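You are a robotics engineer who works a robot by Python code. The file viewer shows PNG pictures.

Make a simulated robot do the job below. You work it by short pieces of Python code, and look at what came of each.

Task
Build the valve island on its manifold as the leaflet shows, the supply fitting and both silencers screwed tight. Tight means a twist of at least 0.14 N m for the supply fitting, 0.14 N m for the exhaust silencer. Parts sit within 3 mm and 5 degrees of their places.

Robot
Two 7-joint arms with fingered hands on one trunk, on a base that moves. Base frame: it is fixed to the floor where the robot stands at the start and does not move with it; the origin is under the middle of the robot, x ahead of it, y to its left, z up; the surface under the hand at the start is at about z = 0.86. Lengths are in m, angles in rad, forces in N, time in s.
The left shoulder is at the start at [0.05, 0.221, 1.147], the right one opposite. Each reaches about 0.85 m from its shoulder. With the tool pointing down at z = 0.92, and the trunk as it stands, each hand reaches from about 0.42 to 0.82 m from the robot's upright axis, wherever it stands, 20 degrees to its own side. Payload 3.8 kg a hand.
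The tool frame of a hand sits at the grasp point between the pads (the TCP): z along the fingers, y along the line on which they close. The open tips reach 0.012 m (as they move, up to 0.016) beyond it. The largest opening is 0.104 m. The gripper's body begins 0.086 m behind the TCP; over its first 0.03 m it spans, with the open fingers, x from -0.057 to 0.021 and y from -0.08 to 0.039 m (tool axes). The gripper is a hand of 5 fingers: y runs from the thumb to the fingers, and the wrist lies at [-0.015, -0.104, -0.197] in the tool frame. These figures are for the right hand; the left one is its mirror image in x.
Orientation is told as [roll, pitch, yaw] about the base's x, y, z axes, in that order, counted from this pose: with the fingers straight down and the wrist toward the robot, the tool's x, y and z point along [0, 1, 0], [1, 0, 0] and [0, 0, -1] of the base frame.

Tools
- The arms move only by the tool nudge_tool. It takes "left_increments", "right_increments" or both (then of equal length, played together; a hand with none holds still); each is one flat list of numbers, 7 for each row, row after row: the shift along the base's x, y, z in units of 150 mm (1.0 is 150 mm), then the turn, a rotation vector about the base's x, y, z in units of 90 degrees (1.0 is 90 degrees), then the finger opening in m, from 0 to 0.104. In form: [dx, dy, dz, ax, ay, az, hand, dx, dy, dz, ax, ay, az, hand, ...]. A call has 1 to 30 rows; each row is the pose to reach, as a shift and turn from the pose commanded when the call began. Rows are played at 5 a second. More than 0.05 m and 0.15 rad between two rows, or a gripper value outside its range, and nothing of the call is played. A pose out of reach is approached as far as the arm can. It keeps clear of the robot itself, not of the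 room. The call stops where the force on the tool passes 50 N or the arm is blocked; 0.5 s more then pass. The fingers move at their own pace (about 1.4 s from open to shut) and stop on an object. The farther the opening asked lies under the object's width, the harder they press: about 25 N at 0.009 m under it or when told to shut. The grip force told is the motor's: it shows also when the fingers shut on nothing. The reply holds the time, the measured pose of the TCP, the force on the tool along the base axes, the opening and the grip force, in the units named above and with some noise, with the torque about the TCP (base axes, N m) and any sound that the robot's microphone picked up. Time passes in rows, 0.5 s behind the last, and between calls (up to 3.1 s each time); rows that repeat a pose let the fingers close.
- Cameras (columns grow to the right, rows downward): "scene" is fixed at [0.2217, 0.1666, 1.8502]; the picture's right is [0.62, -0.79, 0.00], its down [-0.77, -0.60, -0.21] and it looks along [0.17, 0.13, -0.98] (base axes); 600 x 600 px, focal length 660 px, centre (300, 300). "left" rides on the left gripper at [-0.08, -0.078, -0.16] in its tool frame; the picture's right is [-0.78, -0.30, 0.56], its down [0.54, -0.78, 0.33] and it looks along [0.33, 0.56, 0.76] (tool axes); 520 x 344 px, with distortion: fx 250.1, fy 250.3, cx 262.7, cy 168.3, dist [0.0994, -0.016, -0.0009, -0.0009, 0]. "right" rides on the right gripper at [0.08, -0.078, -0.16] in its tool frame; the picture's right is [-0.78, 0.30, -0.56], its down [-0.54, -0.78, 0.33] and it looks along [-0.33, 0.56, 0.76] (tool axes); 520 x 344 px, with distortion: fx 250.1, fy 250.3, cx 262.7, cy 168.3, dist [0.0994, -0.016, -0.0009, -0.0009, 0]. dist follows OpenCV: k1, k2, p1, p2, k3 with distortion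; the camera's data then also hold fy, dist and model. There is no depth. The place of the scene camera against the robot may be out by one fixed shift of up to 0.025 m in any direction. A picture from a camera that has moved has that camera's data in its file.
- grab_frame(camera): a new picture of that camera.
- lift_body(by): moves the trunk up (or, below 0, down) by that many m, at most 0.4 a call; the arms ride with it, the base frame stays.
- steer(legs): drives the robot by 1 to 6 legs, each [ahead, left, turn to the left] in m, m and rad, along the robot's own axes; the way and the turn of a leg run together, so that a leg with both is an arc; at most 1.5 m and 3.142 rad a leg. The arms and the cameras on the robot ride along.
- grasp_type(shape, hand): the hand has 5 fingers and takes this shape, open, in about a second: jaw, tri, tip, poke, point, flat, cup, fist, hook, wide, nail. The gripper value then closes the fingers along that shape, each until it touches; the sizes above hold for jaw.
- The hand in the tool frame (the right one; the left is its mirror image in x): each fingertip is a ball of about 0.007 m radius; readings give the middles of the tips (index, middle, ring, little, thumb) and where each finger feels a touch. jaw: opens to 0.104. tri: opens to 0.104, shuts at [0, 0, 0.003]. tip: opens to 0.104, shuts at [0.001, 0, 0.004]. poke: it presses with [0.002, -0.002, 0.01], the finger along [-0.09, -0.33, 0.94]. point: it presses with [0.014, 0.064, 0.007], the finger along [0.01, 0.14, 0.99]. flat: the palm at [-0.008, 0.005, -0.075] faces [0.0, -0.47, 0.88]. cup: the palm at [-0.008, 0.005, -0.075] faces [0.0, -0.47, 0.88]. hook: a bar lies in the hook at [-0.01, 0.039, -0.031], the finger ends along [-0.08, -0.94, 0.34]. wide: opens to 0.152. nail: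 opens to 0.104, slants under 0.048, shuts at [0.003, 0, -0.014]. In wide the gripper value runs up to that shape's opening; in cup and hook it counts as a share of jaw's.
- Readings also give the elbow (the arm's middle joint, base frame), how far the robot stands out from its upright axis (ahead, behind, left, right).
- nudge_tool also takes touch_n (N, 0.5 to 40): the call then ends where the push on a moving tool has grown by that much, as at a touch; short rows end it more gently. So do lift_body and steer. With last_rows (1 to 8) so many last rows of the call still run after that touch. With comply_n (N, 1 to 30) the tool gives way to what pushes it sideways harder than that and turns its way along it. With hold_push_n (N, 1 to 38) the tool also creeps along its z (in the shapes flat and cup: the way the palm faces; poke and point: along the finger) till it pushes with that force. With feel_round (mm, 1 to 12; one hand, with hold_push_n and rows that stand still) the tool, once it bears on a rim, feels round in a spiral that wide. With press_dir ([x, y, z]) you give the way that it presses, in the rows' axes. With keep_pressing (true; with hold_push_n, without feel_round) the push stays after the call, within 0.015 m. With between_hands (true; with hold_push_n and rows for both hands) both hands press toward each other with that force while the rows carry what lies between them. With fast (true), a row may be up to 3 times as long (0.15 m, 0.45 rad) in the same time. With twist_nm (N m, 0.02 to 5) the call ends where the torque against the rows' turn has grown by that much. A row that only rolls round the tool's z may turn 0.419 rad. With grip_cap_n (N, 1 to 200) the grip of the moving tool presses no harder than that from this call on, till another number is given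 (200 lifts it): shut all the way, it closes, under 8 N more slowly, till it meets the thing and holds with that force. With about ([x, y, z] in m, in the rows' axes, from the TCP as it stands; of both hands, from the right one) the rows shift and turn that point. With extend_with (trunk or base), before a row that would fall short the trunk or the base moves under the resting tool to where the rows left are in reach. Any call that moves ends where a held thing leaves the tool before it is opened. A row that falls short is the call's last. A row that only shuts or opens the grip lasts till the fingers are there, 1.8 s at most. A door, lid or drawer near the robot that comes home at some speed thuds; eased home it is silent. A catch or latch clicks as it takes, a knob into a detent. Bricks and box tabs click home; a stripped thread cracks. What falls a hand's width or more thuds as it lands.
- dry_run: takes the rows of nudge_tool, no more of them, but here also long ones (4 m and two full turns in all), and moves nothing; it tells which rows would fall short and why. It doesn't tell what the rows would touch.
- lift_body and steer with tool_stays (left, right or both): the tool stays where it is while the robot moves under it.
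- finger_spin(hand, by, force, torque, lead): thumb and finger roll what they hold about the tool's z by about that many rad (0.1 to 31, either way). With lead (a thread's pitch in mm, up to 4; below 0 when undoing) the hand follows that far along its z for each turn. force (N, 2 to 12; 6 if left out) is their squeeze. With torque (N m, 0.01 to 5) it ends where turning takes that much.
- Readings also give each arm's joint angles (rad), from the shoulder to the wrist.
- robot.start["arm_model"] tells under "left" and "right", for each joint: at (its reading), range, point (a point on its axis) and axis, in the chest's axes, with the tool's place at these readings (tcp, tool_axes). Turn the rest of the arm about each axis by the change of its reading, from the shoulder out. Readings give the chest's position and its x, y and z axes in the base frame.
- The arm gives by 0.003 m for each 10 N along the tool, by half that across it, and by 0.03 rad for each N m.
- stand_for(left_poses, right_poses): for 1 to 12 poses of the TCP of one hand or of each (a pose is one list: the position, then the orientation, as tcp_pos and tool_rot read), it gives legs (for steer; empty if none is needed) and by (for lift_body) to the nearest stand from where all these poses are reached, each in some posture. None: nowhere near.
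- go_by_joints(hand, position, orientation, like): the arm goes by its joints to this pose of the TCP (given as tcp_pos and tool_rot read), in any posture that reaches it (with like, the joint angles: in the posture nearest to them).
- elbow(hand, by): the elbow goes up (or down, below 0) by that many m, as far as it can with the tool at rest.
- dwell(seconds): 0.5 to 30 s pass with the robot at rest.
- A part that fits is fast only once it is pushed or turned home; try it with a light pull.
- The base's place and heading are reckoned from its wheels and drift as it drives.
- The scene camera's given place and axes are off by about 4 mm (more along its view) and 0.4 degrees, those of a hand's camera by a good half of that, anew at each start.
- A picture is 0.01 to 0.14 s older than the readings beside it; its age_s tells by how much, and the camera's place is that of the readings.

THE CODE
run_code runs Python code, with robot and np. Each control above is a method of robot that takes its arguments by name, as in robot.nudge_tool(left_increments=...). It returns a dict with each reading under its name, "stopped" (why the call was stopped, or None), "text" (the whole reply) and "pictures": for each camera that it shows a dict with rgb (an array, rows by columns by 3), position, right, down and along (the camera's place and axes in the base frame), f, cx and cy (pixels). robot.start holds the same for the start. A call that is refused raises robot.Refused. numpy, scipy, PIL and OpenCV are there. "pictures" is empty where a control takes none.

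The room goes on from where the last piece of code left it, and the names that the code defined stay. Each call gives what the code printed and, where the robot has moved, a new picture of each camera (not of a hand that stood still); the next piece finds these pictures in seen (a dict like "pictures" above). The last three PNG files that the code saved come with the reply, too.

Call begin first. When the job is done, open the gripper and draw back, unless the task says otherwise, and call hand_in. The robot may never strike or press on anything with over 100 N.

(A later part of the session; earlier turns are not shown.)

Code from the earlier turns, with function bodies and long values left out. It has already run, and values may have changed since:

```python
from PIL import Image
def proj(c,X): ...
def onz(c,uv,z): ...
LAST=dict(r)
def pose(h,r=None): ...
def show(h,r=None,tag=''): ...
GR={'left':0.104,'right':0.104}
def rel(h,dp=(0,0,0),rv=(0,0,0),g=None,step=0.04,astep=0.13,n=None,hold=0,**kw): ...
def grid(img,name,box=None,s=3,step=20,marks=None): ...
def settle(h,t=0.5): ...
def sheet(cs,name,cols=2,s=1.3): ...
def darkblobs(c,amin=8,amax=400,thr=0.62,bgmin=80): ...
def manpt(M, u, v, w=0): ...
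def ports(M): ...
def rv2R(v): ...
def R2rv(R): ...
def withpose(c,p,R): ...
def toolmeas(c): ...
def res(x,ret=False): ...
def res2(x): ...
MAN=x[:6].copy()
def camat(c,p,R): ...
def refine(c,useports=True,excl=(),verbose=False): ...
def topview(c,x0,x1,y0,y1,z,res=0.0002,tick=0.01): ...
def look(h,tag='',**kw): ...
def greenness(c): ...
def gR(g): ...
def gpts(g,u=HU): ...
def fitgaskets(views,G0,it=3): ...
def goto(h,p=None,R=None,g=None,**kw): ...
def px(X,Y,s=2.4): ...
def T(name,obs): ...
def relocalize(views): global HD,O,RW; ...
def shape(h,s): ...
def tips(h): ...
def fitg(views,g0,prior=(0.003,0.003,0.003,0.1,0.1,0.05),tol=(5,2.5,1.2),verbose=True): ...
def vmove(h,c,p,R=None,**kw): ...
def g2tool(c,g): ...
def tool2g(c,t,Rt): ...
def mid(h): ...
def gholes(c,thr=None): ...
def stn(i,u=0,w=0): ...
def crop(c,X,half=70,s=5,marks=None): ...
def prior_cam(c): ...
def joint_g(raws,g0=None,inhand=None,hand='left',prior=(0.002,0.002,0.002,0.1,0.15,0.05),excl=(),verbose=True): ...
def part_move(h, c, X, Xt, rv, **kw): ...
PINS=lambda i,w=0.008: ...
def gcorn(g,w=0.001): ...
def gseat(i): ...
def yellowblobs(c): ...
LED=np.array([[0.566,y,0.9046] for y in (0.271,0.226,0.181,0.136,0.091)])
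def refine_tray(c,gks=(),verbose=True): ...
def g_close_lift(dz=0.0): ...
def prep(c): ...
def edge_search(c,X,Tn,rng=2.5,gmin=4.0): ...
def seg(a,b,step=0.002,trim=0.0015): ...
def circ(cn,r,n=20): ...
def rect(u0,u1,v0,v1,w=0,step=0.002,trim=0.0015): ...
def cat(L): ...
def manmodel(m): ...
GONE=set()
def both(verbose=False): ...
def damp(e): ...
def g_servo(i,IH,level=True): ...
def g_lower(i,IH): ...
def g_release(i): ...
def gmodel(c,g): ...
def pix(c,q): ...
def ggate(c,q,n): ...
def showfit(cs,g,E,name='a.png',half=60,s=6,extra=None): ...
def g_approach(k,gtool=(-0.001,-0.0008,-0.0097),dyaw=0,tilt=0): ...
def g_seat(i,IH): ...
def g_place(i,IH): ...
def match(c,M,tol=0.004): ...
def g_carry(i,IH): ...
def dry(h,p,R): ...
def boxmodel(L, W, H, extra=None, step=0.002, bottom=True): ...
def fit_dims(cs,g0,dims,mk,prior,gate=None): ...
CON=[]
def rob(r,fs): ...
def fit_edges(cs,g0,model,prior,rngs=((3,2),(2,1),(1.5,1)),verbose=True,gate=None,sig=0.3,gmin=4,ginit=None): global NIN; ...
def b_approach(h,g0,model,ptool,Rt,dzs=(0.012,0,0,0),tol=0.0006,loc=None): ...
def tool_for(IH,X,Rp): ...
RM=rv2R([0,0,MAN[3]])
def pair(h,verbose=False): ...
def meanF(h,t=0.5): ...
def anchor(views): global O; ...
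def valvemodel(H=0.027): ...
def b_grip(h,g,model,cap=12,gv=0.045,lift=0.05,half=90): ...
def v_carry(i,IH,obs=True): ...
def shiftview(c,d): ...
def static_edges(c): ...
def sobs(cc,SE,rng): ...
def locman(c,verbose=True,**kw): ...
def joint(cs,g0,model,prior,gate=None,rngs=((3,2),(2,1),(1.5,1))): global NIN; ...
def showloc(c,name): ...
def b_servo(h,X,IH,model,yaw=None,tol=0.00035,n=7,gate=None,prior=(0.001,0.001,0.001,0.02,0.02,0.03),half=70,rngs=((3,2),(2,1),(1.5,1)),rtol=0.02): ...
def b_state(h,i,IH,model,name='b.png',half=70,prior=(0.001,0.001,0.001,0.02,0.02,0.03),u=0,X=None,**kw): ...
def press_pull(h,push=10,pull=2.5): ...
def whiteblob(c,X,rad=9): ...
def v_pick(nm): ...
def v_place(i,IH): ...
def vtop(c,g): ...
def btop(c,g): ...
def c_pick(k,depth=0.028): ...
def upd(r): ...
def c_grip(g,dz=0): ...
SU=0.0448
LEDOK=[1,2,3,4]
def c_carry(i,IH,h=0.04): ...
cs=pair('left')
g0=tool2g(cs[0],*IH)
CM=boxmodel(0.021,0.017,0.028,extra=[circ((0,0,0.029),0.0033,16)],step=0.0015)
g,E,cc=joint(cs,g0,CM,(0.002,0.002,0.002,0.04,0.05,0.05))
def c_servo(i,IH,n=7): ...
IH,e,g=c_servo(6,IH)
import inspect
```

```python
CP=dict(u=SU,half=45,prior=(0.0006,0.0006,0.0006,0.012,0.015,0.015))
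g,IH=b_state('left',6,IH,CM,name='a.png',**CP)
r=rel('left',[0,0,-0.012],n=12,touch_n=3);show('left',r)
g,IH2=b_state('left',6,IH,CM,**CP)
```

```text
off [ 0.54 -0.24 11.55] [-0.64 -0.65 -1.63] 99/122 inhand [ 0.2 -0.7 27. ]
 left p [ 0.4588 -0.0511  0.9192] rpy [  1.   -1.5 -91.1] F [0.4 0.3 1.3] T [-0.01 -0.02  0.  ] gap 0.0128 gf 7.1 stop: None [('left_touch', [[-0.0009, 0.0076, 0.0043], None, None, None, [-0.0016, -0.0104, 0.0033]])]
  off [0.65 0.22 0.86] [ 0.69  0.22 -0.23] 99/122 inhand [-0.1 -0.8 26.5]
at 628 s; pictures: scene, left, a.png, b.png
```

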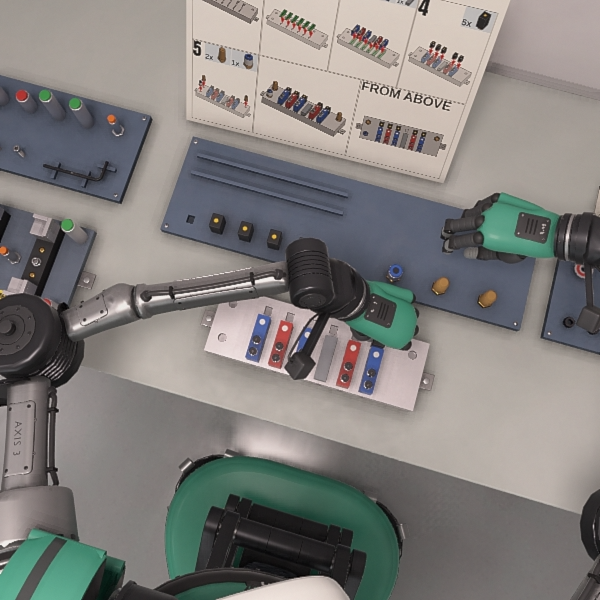

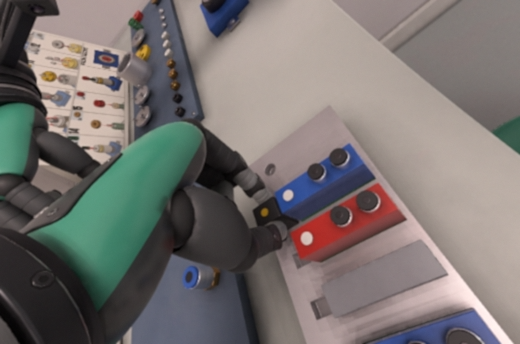

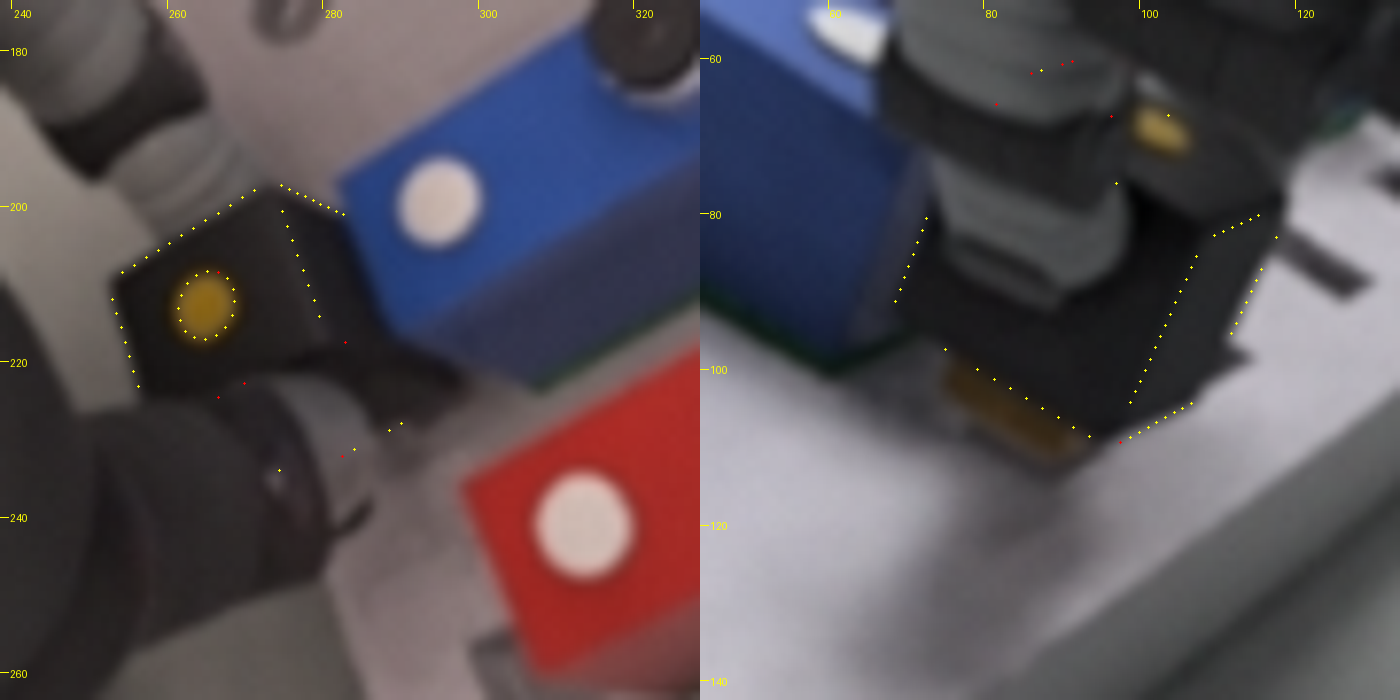

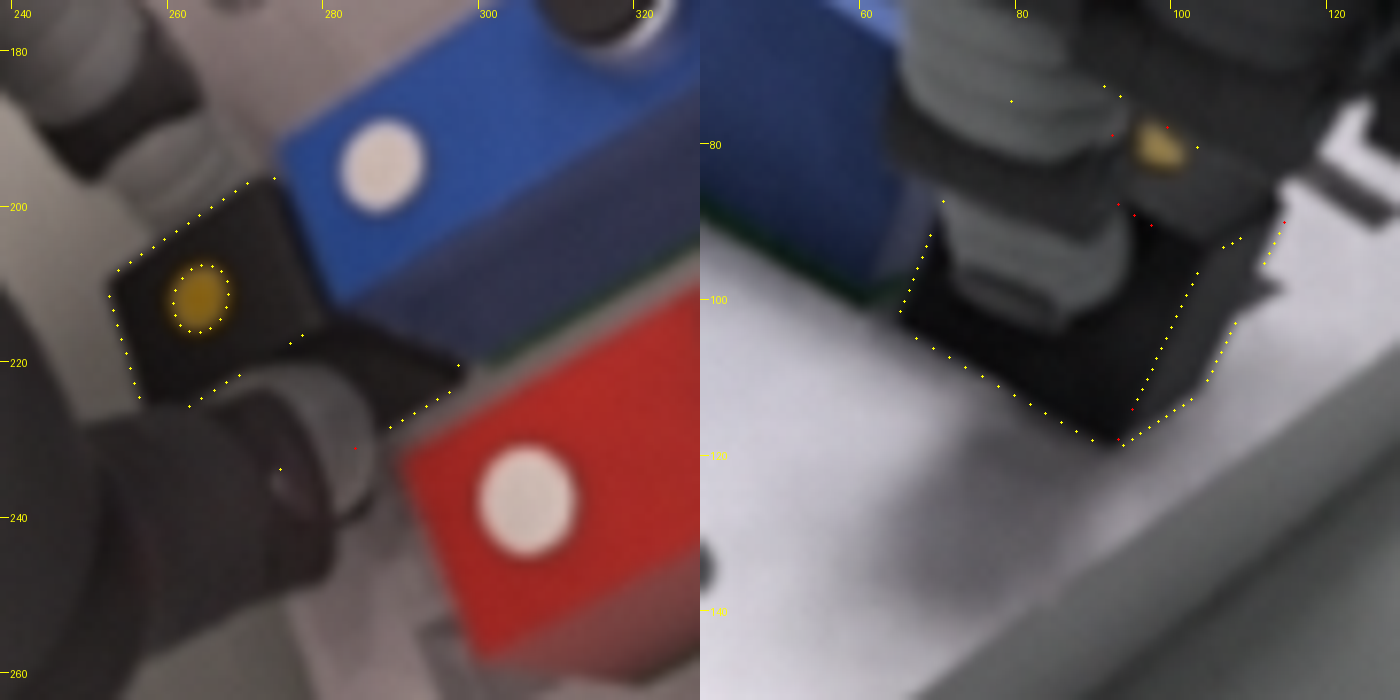

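```python
r=rel('left',[0,0,-0.004],n=4,touch_n=7);show('left',r)
ok=press_pull('left',push=9);print(ok)
g,IH2=b_state('left',6,IH2,CM,**CP)
```

```text
left p [ 0.4583 -0.0514  0.9189] rpy [  1.2  -1.8 -91. ] F [-0.4  0.5  1.9] T [-0.02 -0.01 -0.02] gap 0.0135 gf 6.7 stop: stopped in row 4 (left hand): the force on the tool changed by as much as was asked; the commanded pose now lies on the row's line, as far along as the tool got [('left_touch', [[-0.0012, 0.0081, 0.0037], None, None, None, [0.0, -0.0102, 0.0033]]), ('heard', 'snap')]
push [-0.4  0.9  8.2] [ 0.4583 -0.0524  0.9172] None
pull [-0.2  0.1 -3.9] [ 0.4586 -0.0518  0.9203] None 4
True
  off [0.17 0.23 1.09] [1.16 0.3  0.67] 106/116 inhand [ 0.3 -0.9 26.8]
at 638 s; pictures: scene, b.png
```

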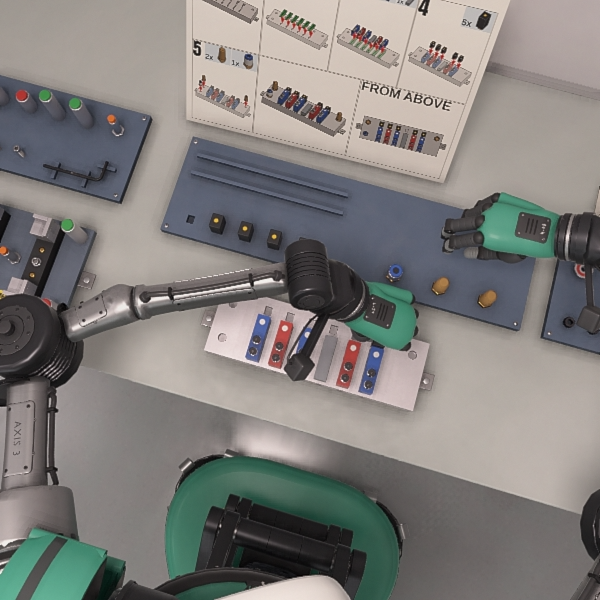

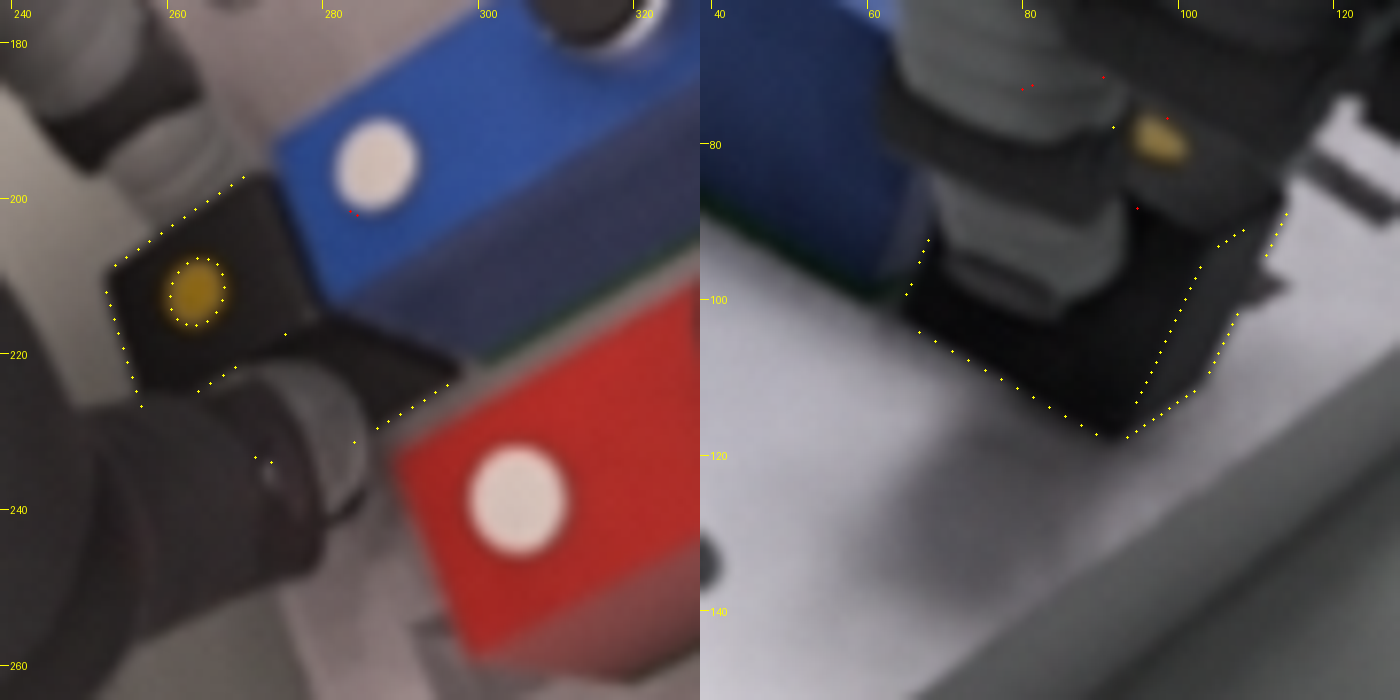

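```python
r=rel('left',g=0.024,n=1,hold=2);show('left',r)
r=rel('left',[0,0,0.05],n=6,touch_n=5);show('left',r)
GONE.add(6)
cs=both(True)
for c in cs:
    b=yellowblobs(c);d=np.linalg.norm(b[:,:2]-proj(c,stn(6,SU,0.029)),axis=1);print(d.min(),onz(c,b[d.argmin(),:2],MAN[2]+0.029)-stn(6,SU,0.029))
Image.fromarray(np.hstack([crop(c,stn(6,SU,0.015),50,7) for c in cs])).save('b.png')
print(CON,LED)
g,t=c_pick(1)
```

```text
left p [ 0.4582 -0.0516  0.9202] rpy [  1.1  -1.8 -91.1] F [-0.7  0.2 -0.7] T [0.02 0.01 0.01] gap 0.0219 gf 0.0 stop: None []
 left p [ 0.4575 -0.0518  0.9693] rpy [  1.1  -1.8 -91.1] F [-0.1 -0.2  0.3] T [-0.04  0.01  0.01] gap 0.0219 gf 0.0 stop: None []
left edges 218 / 263 shift [ 0.2 -0.1  0.6 -0.1  0.7  1. ]
right edges 236 / 299 shift [ 0.   0.9 -0.7  0.5 -1.  -0.3]
1.2738996311683197 [[ 0.001  -0.0009  0.    ]]
2.2884071071985166 [[-0.0011  0.0034  0.    ]]
[array([ 0.5666,  0.271 ,  0.875 , -0.0038,  0.    ,  0.    ]), array([ 0.5663,  0.226 ,  0.875 , -0.0038,  0.    ,  0.    ]), array([ 0.5661,  0.181 ,  0.875 , -0.0038,  0.    ,  0.    ]), array([ 0.566 ,  0.136 ,  0.875 , -0.0038,  0.    ,  0.    ]), array([ 0.5658,  0.0909,  0.875 , -0.0038,  0.    ,  0.    ])] [[0.5666 0.271  0.9045]
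 [0.5663 0.226  0.9046]
 [0.5661 0.181  0.9046]
 [0.566  0.136  0.9046]
 [0.5658 0.0909 0.9046]]
in tool [ 1.   0.1 54.9] 67 2.1
in tool [ 0.7 -0.5 43.2] 71 0.6
in tool [ 0.5 -0.6 32. ] 76 -0.5
in tool [ 0.4 -0.5 28.4] 78 -0.4
fit [566.49 225.88 875.02] [-0.24  0.03  0.13] n [92] in 75 sd [0.11 0.11 0.15] [0.46 0.08 0.08]
in tool [ 0.4 -0.5 28.4]
at 649 s; pictures: scene, left, b.png, a.png
```

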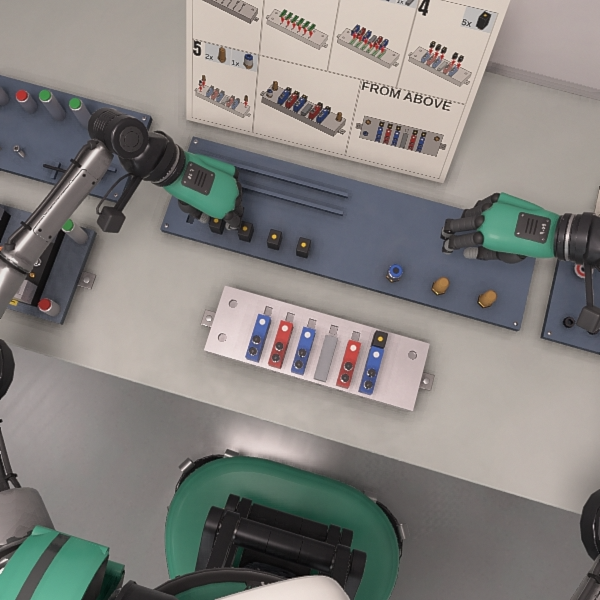

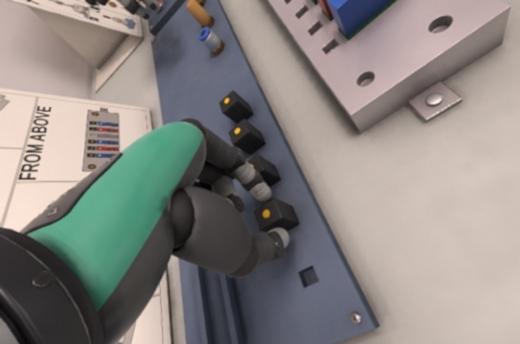

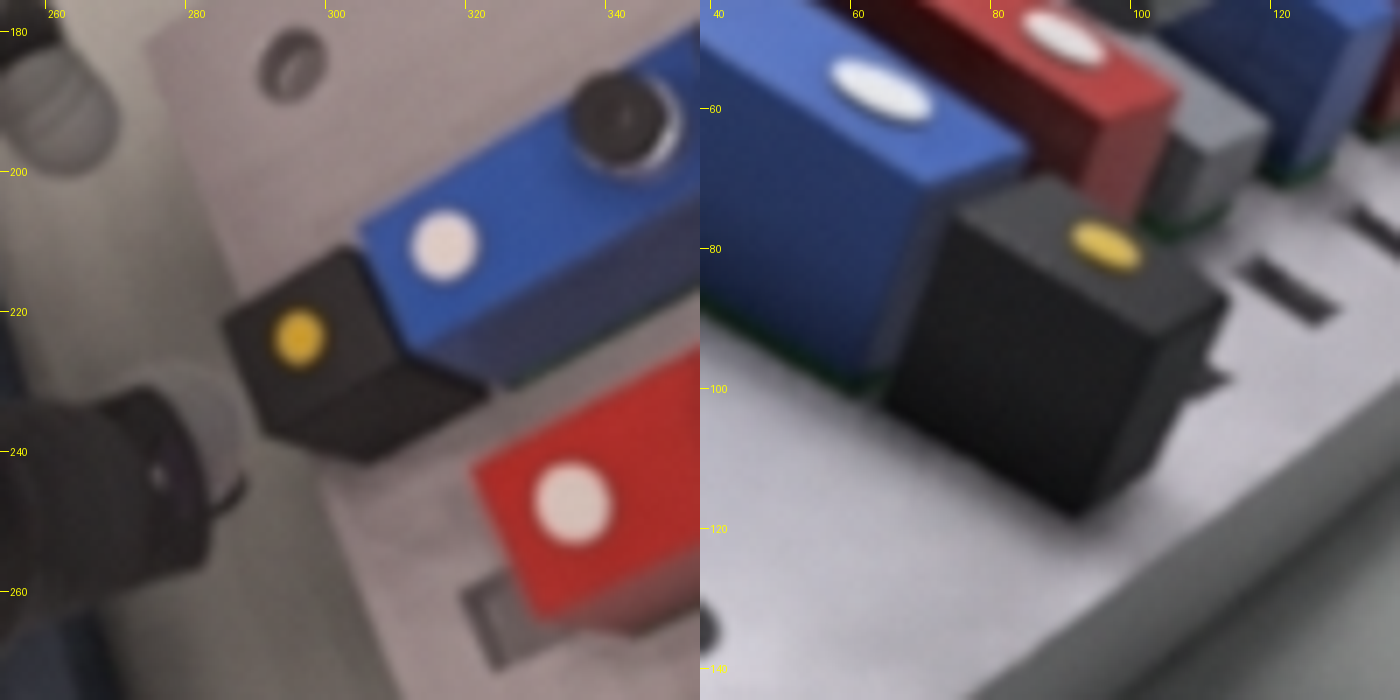

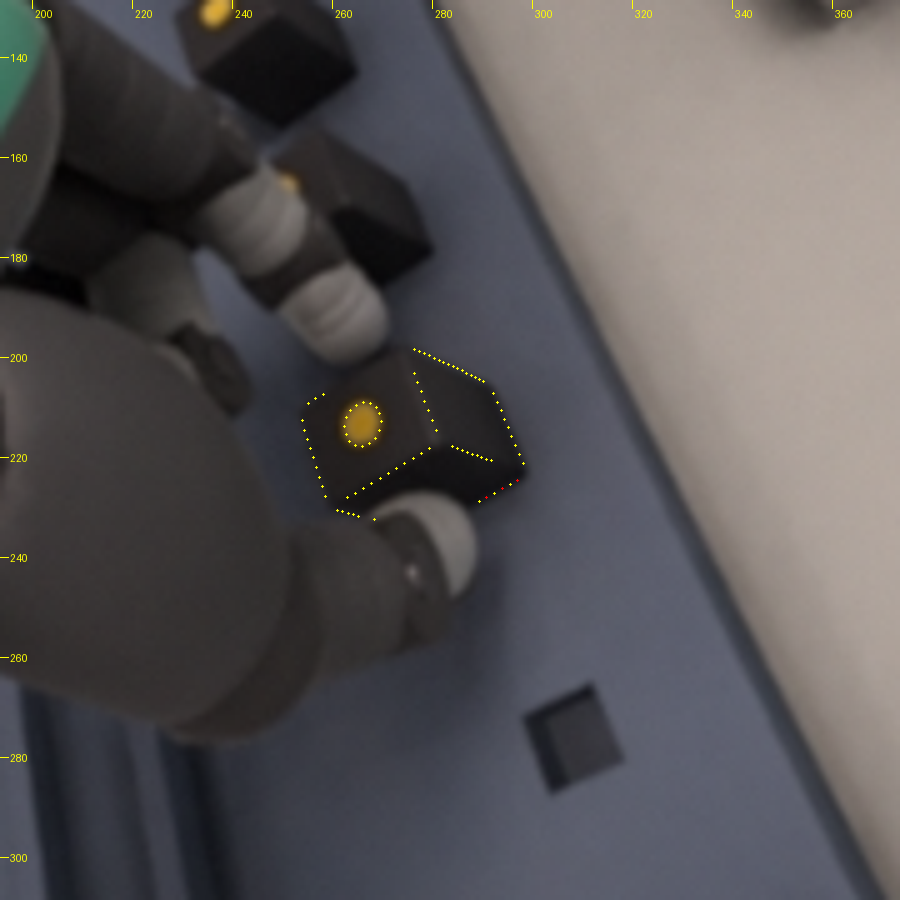

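```python
IH,ok=c_grip(g,-0.0005);print(ok)
if ok:
    LEDOK=[2,3,4]
    c_carry(5,IH,0.035)
    IH,e,g=c_servo(5,IH)
    show('left');print(LAST.get('left_touch'))
```

```text
in tool [ 0.114  -0.5114 28.2029]
 left p [0.566  0.2256 0.9005] rpy [  0.2   0.  -90.1] F [0.7 0.5 0.1] T [ 0.01 -0.01 -0.04] gap 0.0129 gf 7.2 stop: None [('left_touch', [[-0.0005, 0.0081, 0.0045], None, None, None, [-0.0001, -0.01, 0.0036]])]
 left p [0.5668 0.2229 0.9172] rpy [  0.2   0.  -90.1] F [ 0.3 -0.2 -0.2] T [-0.01  0.02  0.01] gap 0.0129 gf 7.0 stop: None [('left_touch', [[-0.0006, 0.0076, 0.0037], None, None, None, [-0.001, -0.0101, 0.003]])]
 left p [0.5668 0.224  0.9466] rpy [  0.1  -0.1 -90.3] F [ 0.5 -0.5  0.4] T [-0.02  0.04 -0.01] gap 0.0129 gf 6.5 stop: None [('left_touch', [[-0.0009, 0.0071, 0.0036], None, None, None, [-0.0009, -0.0105, 0.0026]])]
fit [565.82 224.88 919.  ] [-0.87  2.15  2.94] n [84] in 69 sd [0.26 0.29 0.58] [0.58 0.5  0.46]
[-0.8595 -0.8291 27.8142]
True
 left p [ 0.4581 -0.0173  0.9559] rpy [  2.3  -3.2 -89.8] F [ 0.5 -0.3 -0.8] T [0.01 0.03 0.01] gap 0.013 gf 7.1 stop: None [('left_touch', [[-0.0004, 0.0074, 0.0035], None, None, None, [-0.0006, -0.0096, 0.003]])]
[1.48, 0.66, -1.286, 1.815, 1.71, -1.103, -0.506] [1.403, 0.557, -1.152, 0.983, 2.255, -1.281, -1.347]
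left edges 283 / 327 shift [ 0.9  0.2  0.3 -0.8 -0.4 -0.4]
right edges 200 / 255 shift [-0.1 -0.3 -0.4 -1.2 -0.9  0.8]
  err [ -0.64  -1.09 -25.18] [ 0.73  1.   -1.43] 116/138 inhand [-1.  -1.2 26.9]
  err [ 0.48 -1.04 -0.27] [-0.17  0.04 -0.72] 92/107 inhand [-1.  -1.4 27. ]
  err [-0.19 -0.39  0.03] [-0.5  -0.02  0.  ] 94/105 inhand [-0.9 -1.4 27. ]
  err [ 0.57  0.1  -0.48] [-0.22  0.07 -0.39] 91/112 inhand [-1.  -1.3 27. ]
  err [ 0.56  0.64 -0.42] [ 1.78 -0.21 -1.28] 95/114 inhand [-1.4 -0.7 27.5]
  err [ 0.45  1.13 -0.48] [ 1.36 -0.05 -1.25] 104/125 inhand [-1.4 -0.3 27.6]
  err [ 0.54  0.06 -0.45] [ 0.65 -0.49 -0.21] 92/108 inhand [-1.4 -0.2 27.6]
 left p [ 0.459  -0.0191  0.9303] rpy [  0.9  -0.4 -93.3] F [ 0.5 -0.2 -0.4] T [-0.02  0.03  0.01] gap 0.0103 gf 7.7 stop: None 
[[-0.0009, 0.0076, 0.0036], None, None, None, [-0.0012, -0.0105, 0.0042]]
at 665 s; pictures: scene, right, left, a.png
```

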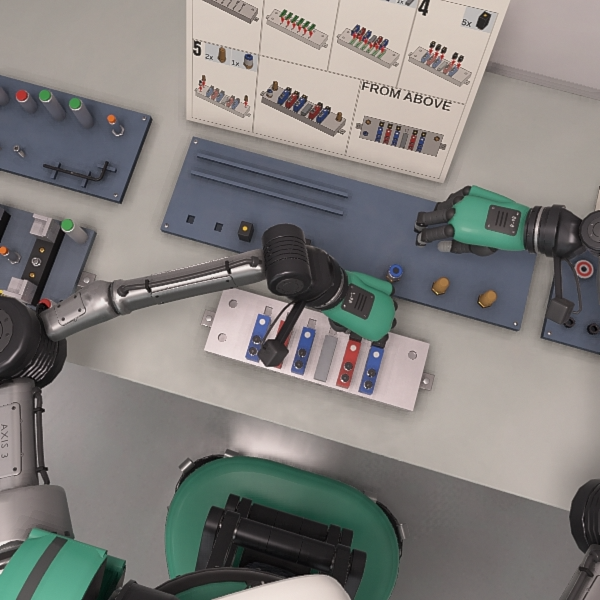

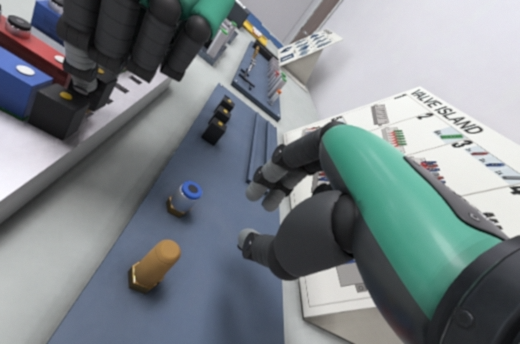

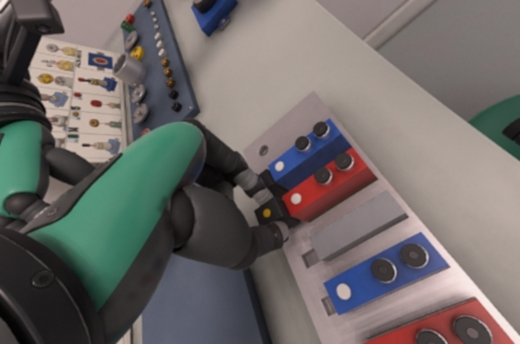

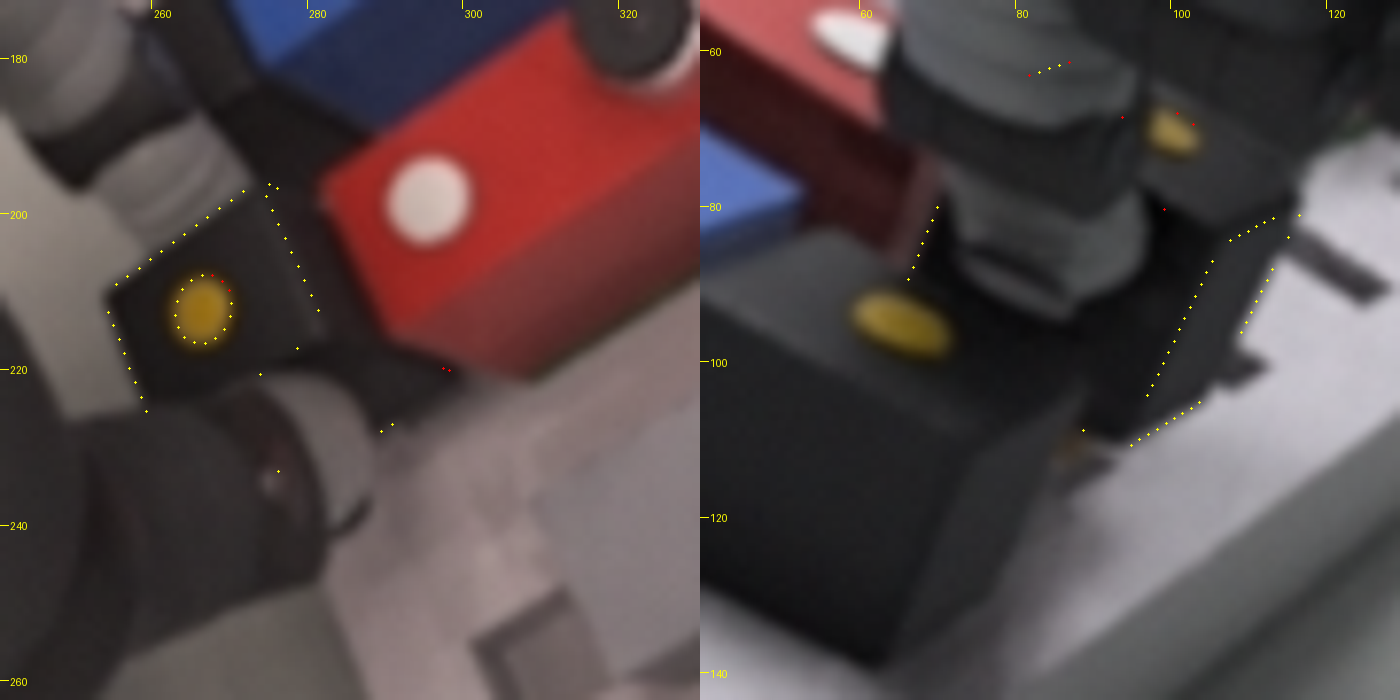

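```python
for k in range(3):
    g,IHx=b_state('left',5,IH,CM,u=SU,half=45,prior=(0.001,0.001,0.001,0.06,0.04,0.04))
cs=pair('left')
c=cs[0]
def bright(c,X,half=35,s=12,gam=0.55):
    u,v=proj(c,X)[0];u=int(u);v=int(v)
    im=(255*(c['rgb']/255.)**gam).astype(np.uint8)
    return np.array(grid(im,None,(u-half,v-half,u+half,v+half),s))
Image.fromarray(np.hstack([bright(c,stn(5,SU,0.025),35,10) for c in cs])).save('a.png')
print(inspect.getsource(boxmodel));print(CM)
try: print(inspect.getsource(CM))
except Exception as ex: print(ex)
```

```text
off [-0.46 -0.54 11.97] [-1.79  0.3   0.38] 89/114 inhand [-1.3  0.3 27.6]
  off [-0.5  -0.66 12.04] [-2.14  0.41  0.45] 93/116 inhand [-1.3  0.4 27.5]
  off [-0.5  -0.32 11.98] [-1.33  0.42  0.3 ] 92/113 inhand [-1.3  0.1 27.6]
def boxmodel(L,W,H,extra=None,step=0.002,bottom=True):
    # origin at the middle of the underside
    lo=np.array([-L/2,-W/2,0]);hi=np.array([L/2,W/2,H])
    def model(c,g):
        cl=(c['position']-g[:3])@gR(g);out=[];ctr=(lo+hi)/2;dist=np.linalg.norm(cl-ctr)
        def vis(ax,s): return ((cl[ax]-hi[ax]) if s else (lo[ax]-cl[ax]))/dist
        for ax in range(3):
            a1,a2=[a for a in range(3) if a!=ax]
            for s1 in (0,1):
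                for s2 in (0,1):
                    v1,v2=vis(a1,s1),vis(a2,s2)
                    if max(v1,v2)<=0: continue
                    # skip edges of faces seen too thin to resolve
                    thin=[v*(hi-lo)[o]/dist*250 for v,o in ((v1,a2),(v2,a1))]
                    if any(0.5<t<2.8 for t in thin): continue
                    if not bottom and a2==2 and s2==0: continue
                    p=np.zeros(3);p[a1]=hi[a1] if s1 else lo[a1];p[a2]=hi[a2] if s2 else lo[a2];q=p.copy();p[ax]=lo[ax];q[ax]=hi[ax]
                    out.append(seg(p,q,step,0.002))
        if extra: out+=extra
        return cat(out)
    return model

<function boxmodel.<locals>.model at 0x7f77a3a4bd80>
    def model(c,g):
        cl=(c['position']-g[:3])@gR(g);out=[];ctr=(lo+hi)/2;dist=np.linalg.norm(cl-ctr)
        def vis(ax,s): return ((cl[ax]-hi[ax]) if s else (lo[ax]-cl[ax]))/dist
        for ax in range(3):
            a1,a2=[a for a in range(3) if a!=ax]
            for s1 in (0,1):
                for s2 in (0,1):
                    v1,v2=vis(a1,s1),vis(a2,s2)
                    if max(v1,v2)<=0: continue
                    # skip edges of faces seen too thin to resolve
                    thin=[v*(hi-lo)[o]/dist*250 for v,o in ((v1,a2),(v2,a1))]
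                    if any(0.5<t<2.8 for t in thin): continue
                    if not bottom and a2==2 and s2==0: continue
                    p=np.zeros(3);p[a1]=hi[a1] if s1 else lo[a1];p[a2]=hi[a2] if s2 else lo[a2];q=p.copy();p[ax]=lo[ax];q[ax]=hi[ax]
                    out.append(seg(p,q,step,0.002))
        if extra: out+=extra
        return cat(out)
at 665 s; pictures: b.png, a.png
```

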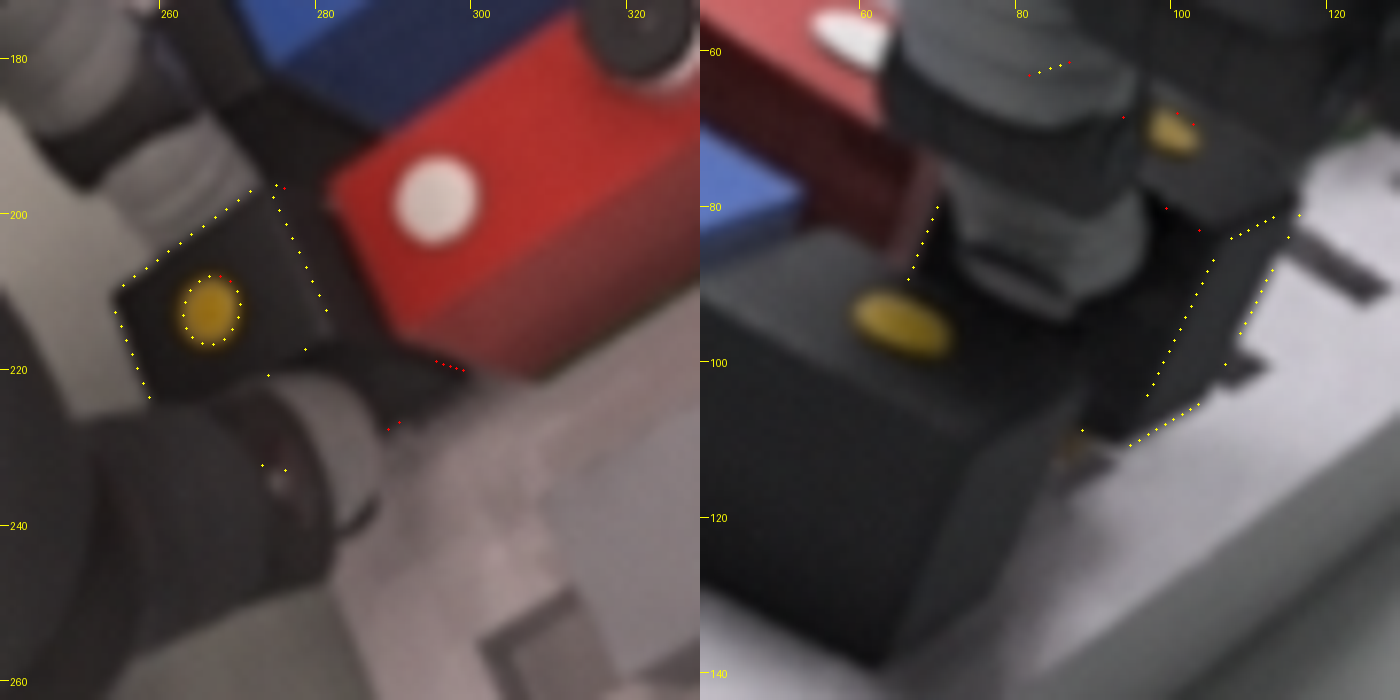

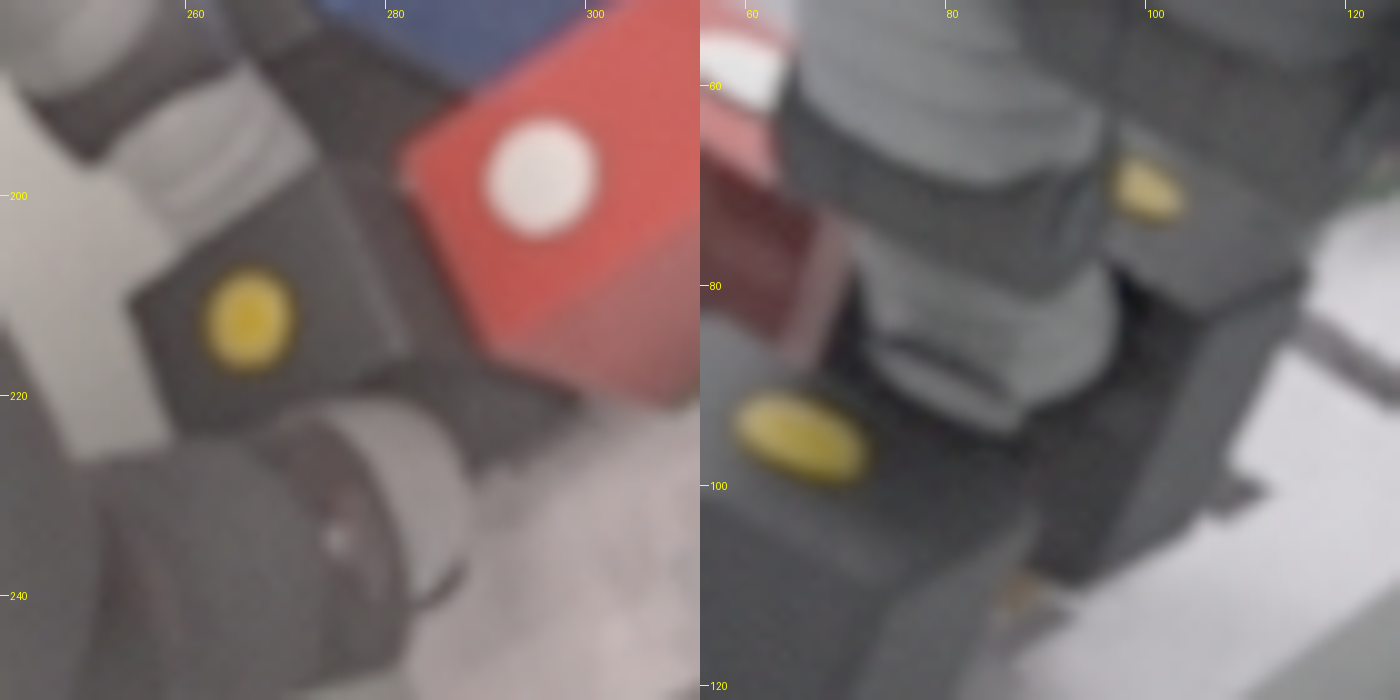

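```python
IH=IHx
r=rel('left',[0.0004,0.0003,-0.002],n=2,hold=1,touch_n=2);show('left',r)
g,IH=b_state('left',5,IH,CM,name='a.png',**CP)
r=rel('left',[0,0,-0.010],n=12,touch_n=2);show('left',r)
g,IH2=b_state('left',5,IH,CM,**CP)
```

```text
left p [ 0.4604 -0.0183  0.9295] rpy [  1.   -0.4 -93.3] F [-0.2  0.3 -0.8] T [ 0.03 -0.01  0.01] gap 0.01 gf 6.4 stop: None [('left_touch', [[-0.0007, 0.0084, 0.0048], None, None, None, [-0.001, -0.0089, 0.0036]])]
  off [ 1.01 -0.25 10.37] [-0.15 -0.39  0.34] 79/110 inhand [-0.7  0.2 27.2]
 left p [ 0.4602 -0.0186  0.9268] rpy [  0.9  -0.4 -93.3] F [ 1.1  0.2 -0.4] T [ 0.01 -0.03  0.  ] gap 0.0103 gf 7.2 stop: stopped in row 4 (left hand): the force on the tool changed by as much as was asked; the commanded pose now lies on the row's line, as far along as the tool got [('left_touch', [[-0.0011, 0.0092, 0.0035], None, None, None, [-0.001, -0.0084, 0.0023]])]
  off [ 1.26 -0.46  8.72] [ 0.72 -0.49  0.27] 88/112 inhand [-0.6 -0.  27.3]
at 667 s; pictures: scene, left, a.png, b.png
```

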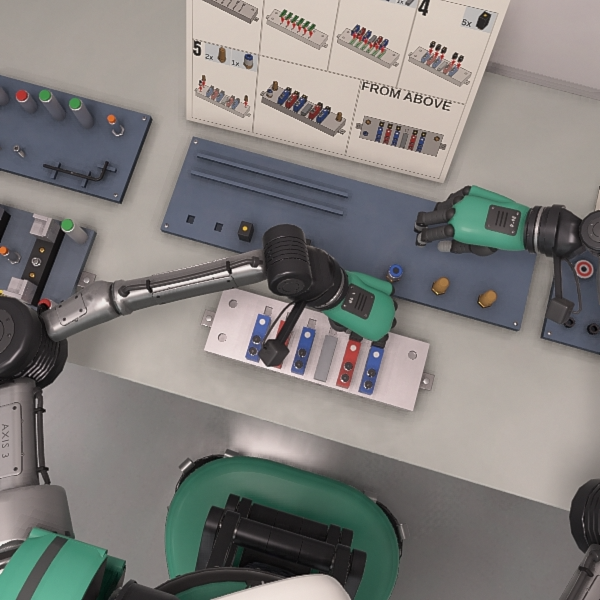

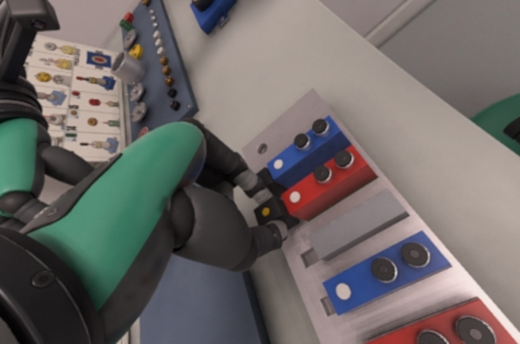

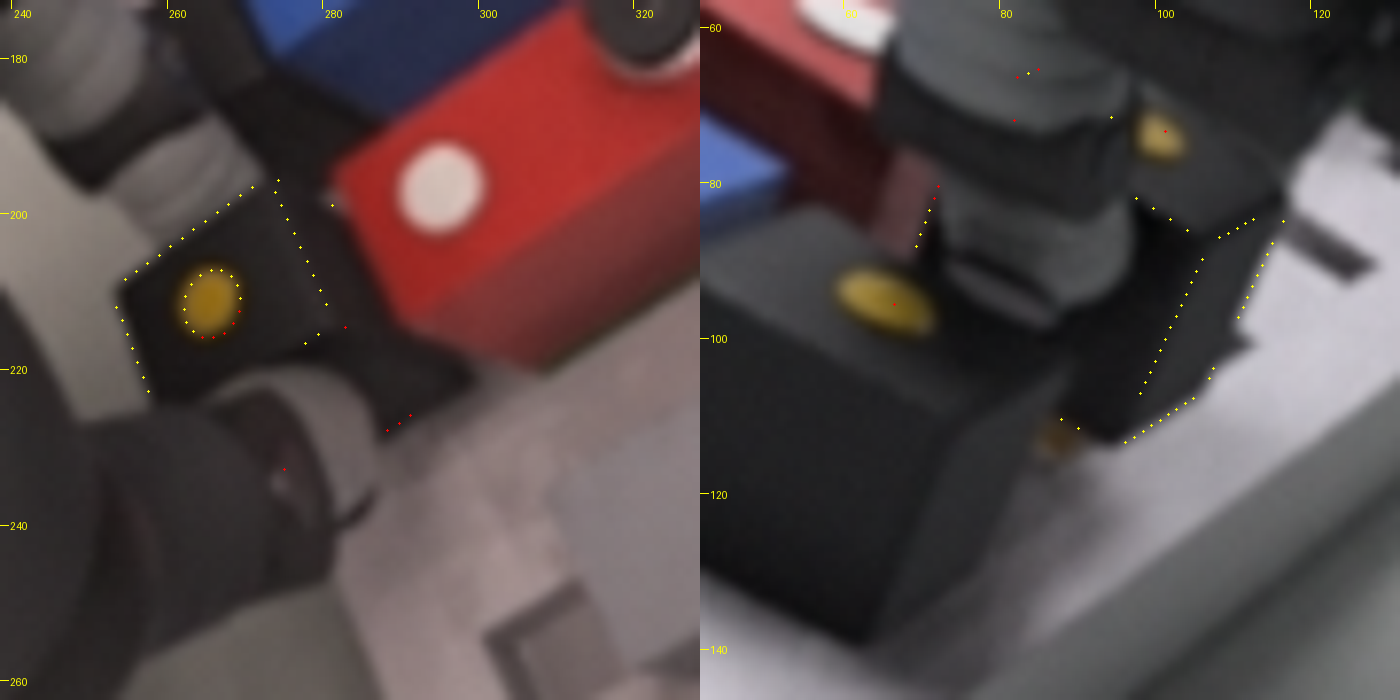

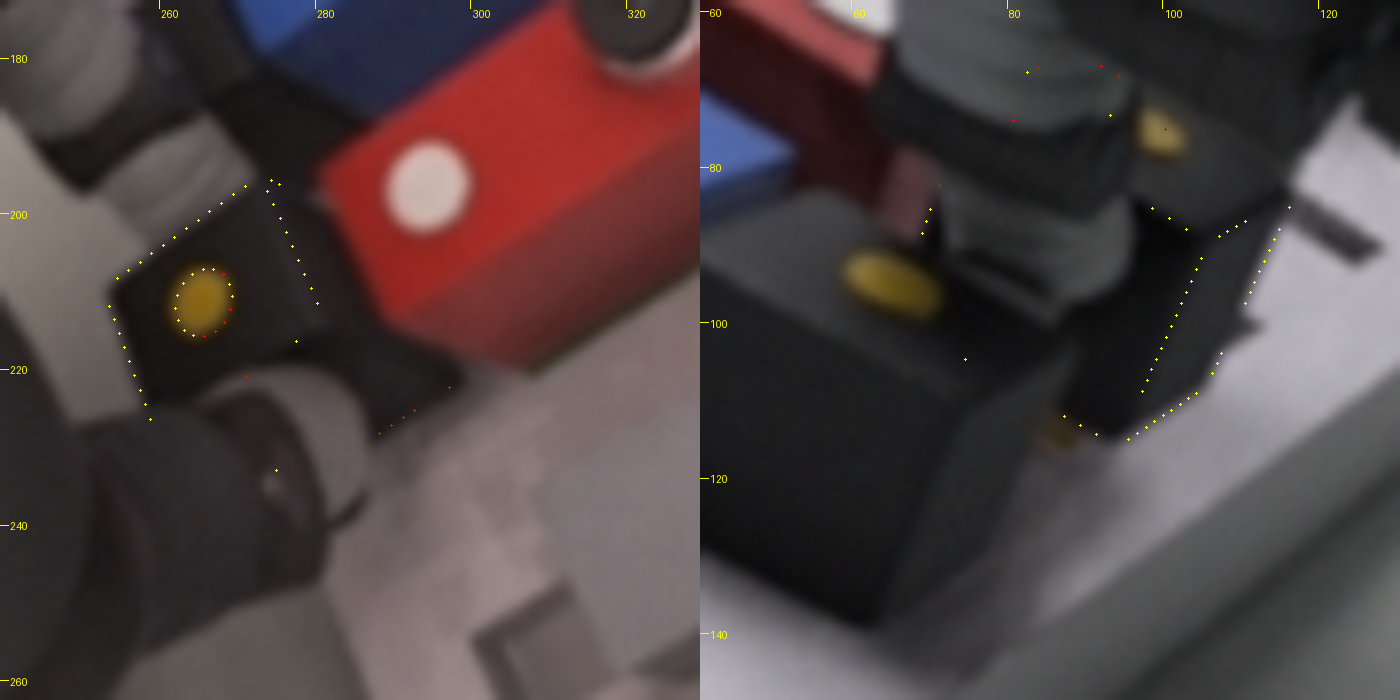

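```python
IH=IH2
r=rel('left',[-0.0005,0.0001,0.001],n=2,hold=2);show('left',r)
g,IH=b_state('left',5,IH,CM,name='a.png',**CP);print(tips('left')[[0,4]])
```

```text
left p [ 0.4587 -0.0197  0.9283] rpy [  1.   -0.4 -93.3] F [ 0.3 -0.  -0.4] T [0.01 0.03 0.01] gap 0.0108 gf 6.9 stop: None [('left_touch', [[-0.0007, 0.0084, 0.004], None, None, None, [-0.0007, -0.0106, 0.003]])]
  off [0.9  0.72 9.76] [ 1.24 -0.36 -0.52] 94/115 inhand [-0.6 -0.8 27.3]
[[-0.0013  0.0133  0.004 ]
 [-0.0007 -0.015   0.0036]]
at 668 s; pictures: scene, a.png
```

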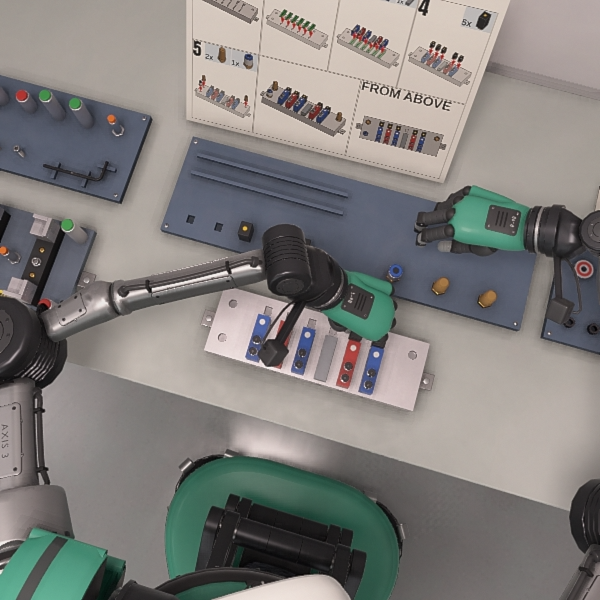

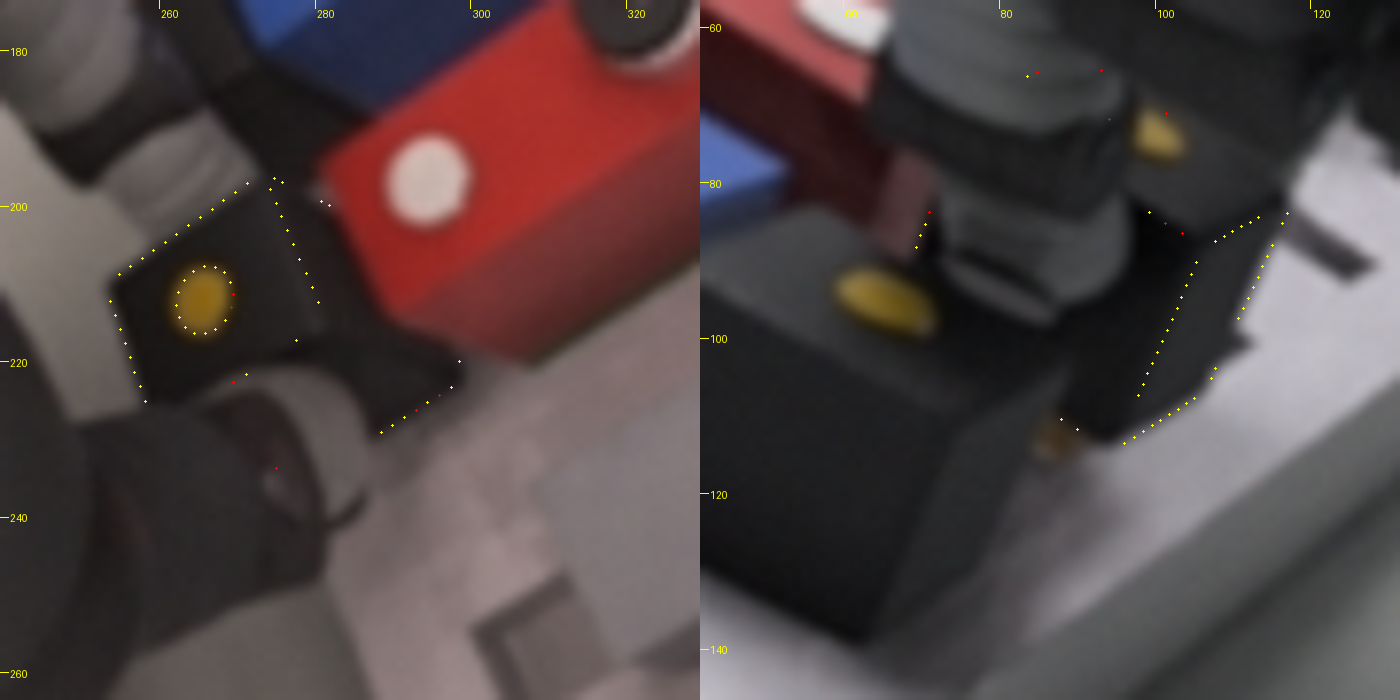

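```python
def c_meas(i,IH,n=2):
    o=[]
    for k in range(n):
        cs=pair('left');g,E,cs=joint(cs,tool2g(cs[0],*IH),CM,(0.0006,0.0006,0.0006,0.012,0.015,0.015));IH=g2tool(cs[0],g)
        o.append(np.r_[g[:3]+gR(g)@[0,0,-0.007]+[0,0,0.007]-stn(i,SU),np.degrees(R2rv(gR(g)@RM.T))])
    o=np.mean(o,0);print('  pin off',(o[:3]*1000).round(2),o[3:].round(1),NIN);showfit(cs,g,E,'a.png',half=45,s=350/45)
    return o[:3],IH
def c_insert(i,IH,tries=6):
    for k in range(tries):
        o,IH=c_meas(i,IH)
        if np.abs(o[:2]).max()>0.00055 and k<tries-1:
            d=-o[:2]*0.42;d[np.abs(o[:2])<0.0003]=0
            rel('left',[d[0],d[1],0],n=1,hold=2);continue
        r=rel('left',[0,0,-(o[2]+0.001)],n=int(o[2]/0.0009),touch_n=2);show('left',r)
        o,IH=c_meas(i,IH)
        if o[2]<0.0072: return o,IH,True
        rel('left',[-o[0]*0.3,-o[1]*0.3,0.0015],n=1,hold=2)
    return o,IH,False
o,IH,ok=c_insert(5,IH);print(ok)
```

```text
pin off [ 1.05  1.59 10.35] [ 1.9 -0.9 -0.8] 98/116
  pin off [ 0.21  1.62 10.79] [ 2.2 -1.  -0.9] 89/108
  pin off [ 0.85  0.81 11.35] [ 2.4 -1.  -0.9] 86/111
  pin off [ 0.26  0.63 10.92] [ 2.7 -1.3 -0.9] 87/109
  pin off [ 0.24  0.81 10.89] [ 2.9 -1.1 -0.9] 88/109
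  pin off [ 0.07 -0.9  10.78] [ 2.1 -0.9 -0.5] 93/121
 left p [ 0.4587 -0.0188  0.9213] rpy [  0.9  -0.4 -93.3] F [-0.1  0.3 -0.9] T [ 0.    0.03 -0.02] gap 0.0114 gf 6.5 stop: stopped in row 9 (left hand): the force on the tool changed by as much as was asked; the commanded pose now lies on the row's line, as far along as the tool got [('left_touch', [[-0.0012, 0.0082, 0.0035], None, None, None, [-0.0004, -0.0106, 0.0027]])]
  pin off [0.33 0.56 2.74] [ 1.9  0.  -1.1] 90/108
True
at 674 s; pictures: scene, left, a.png
```

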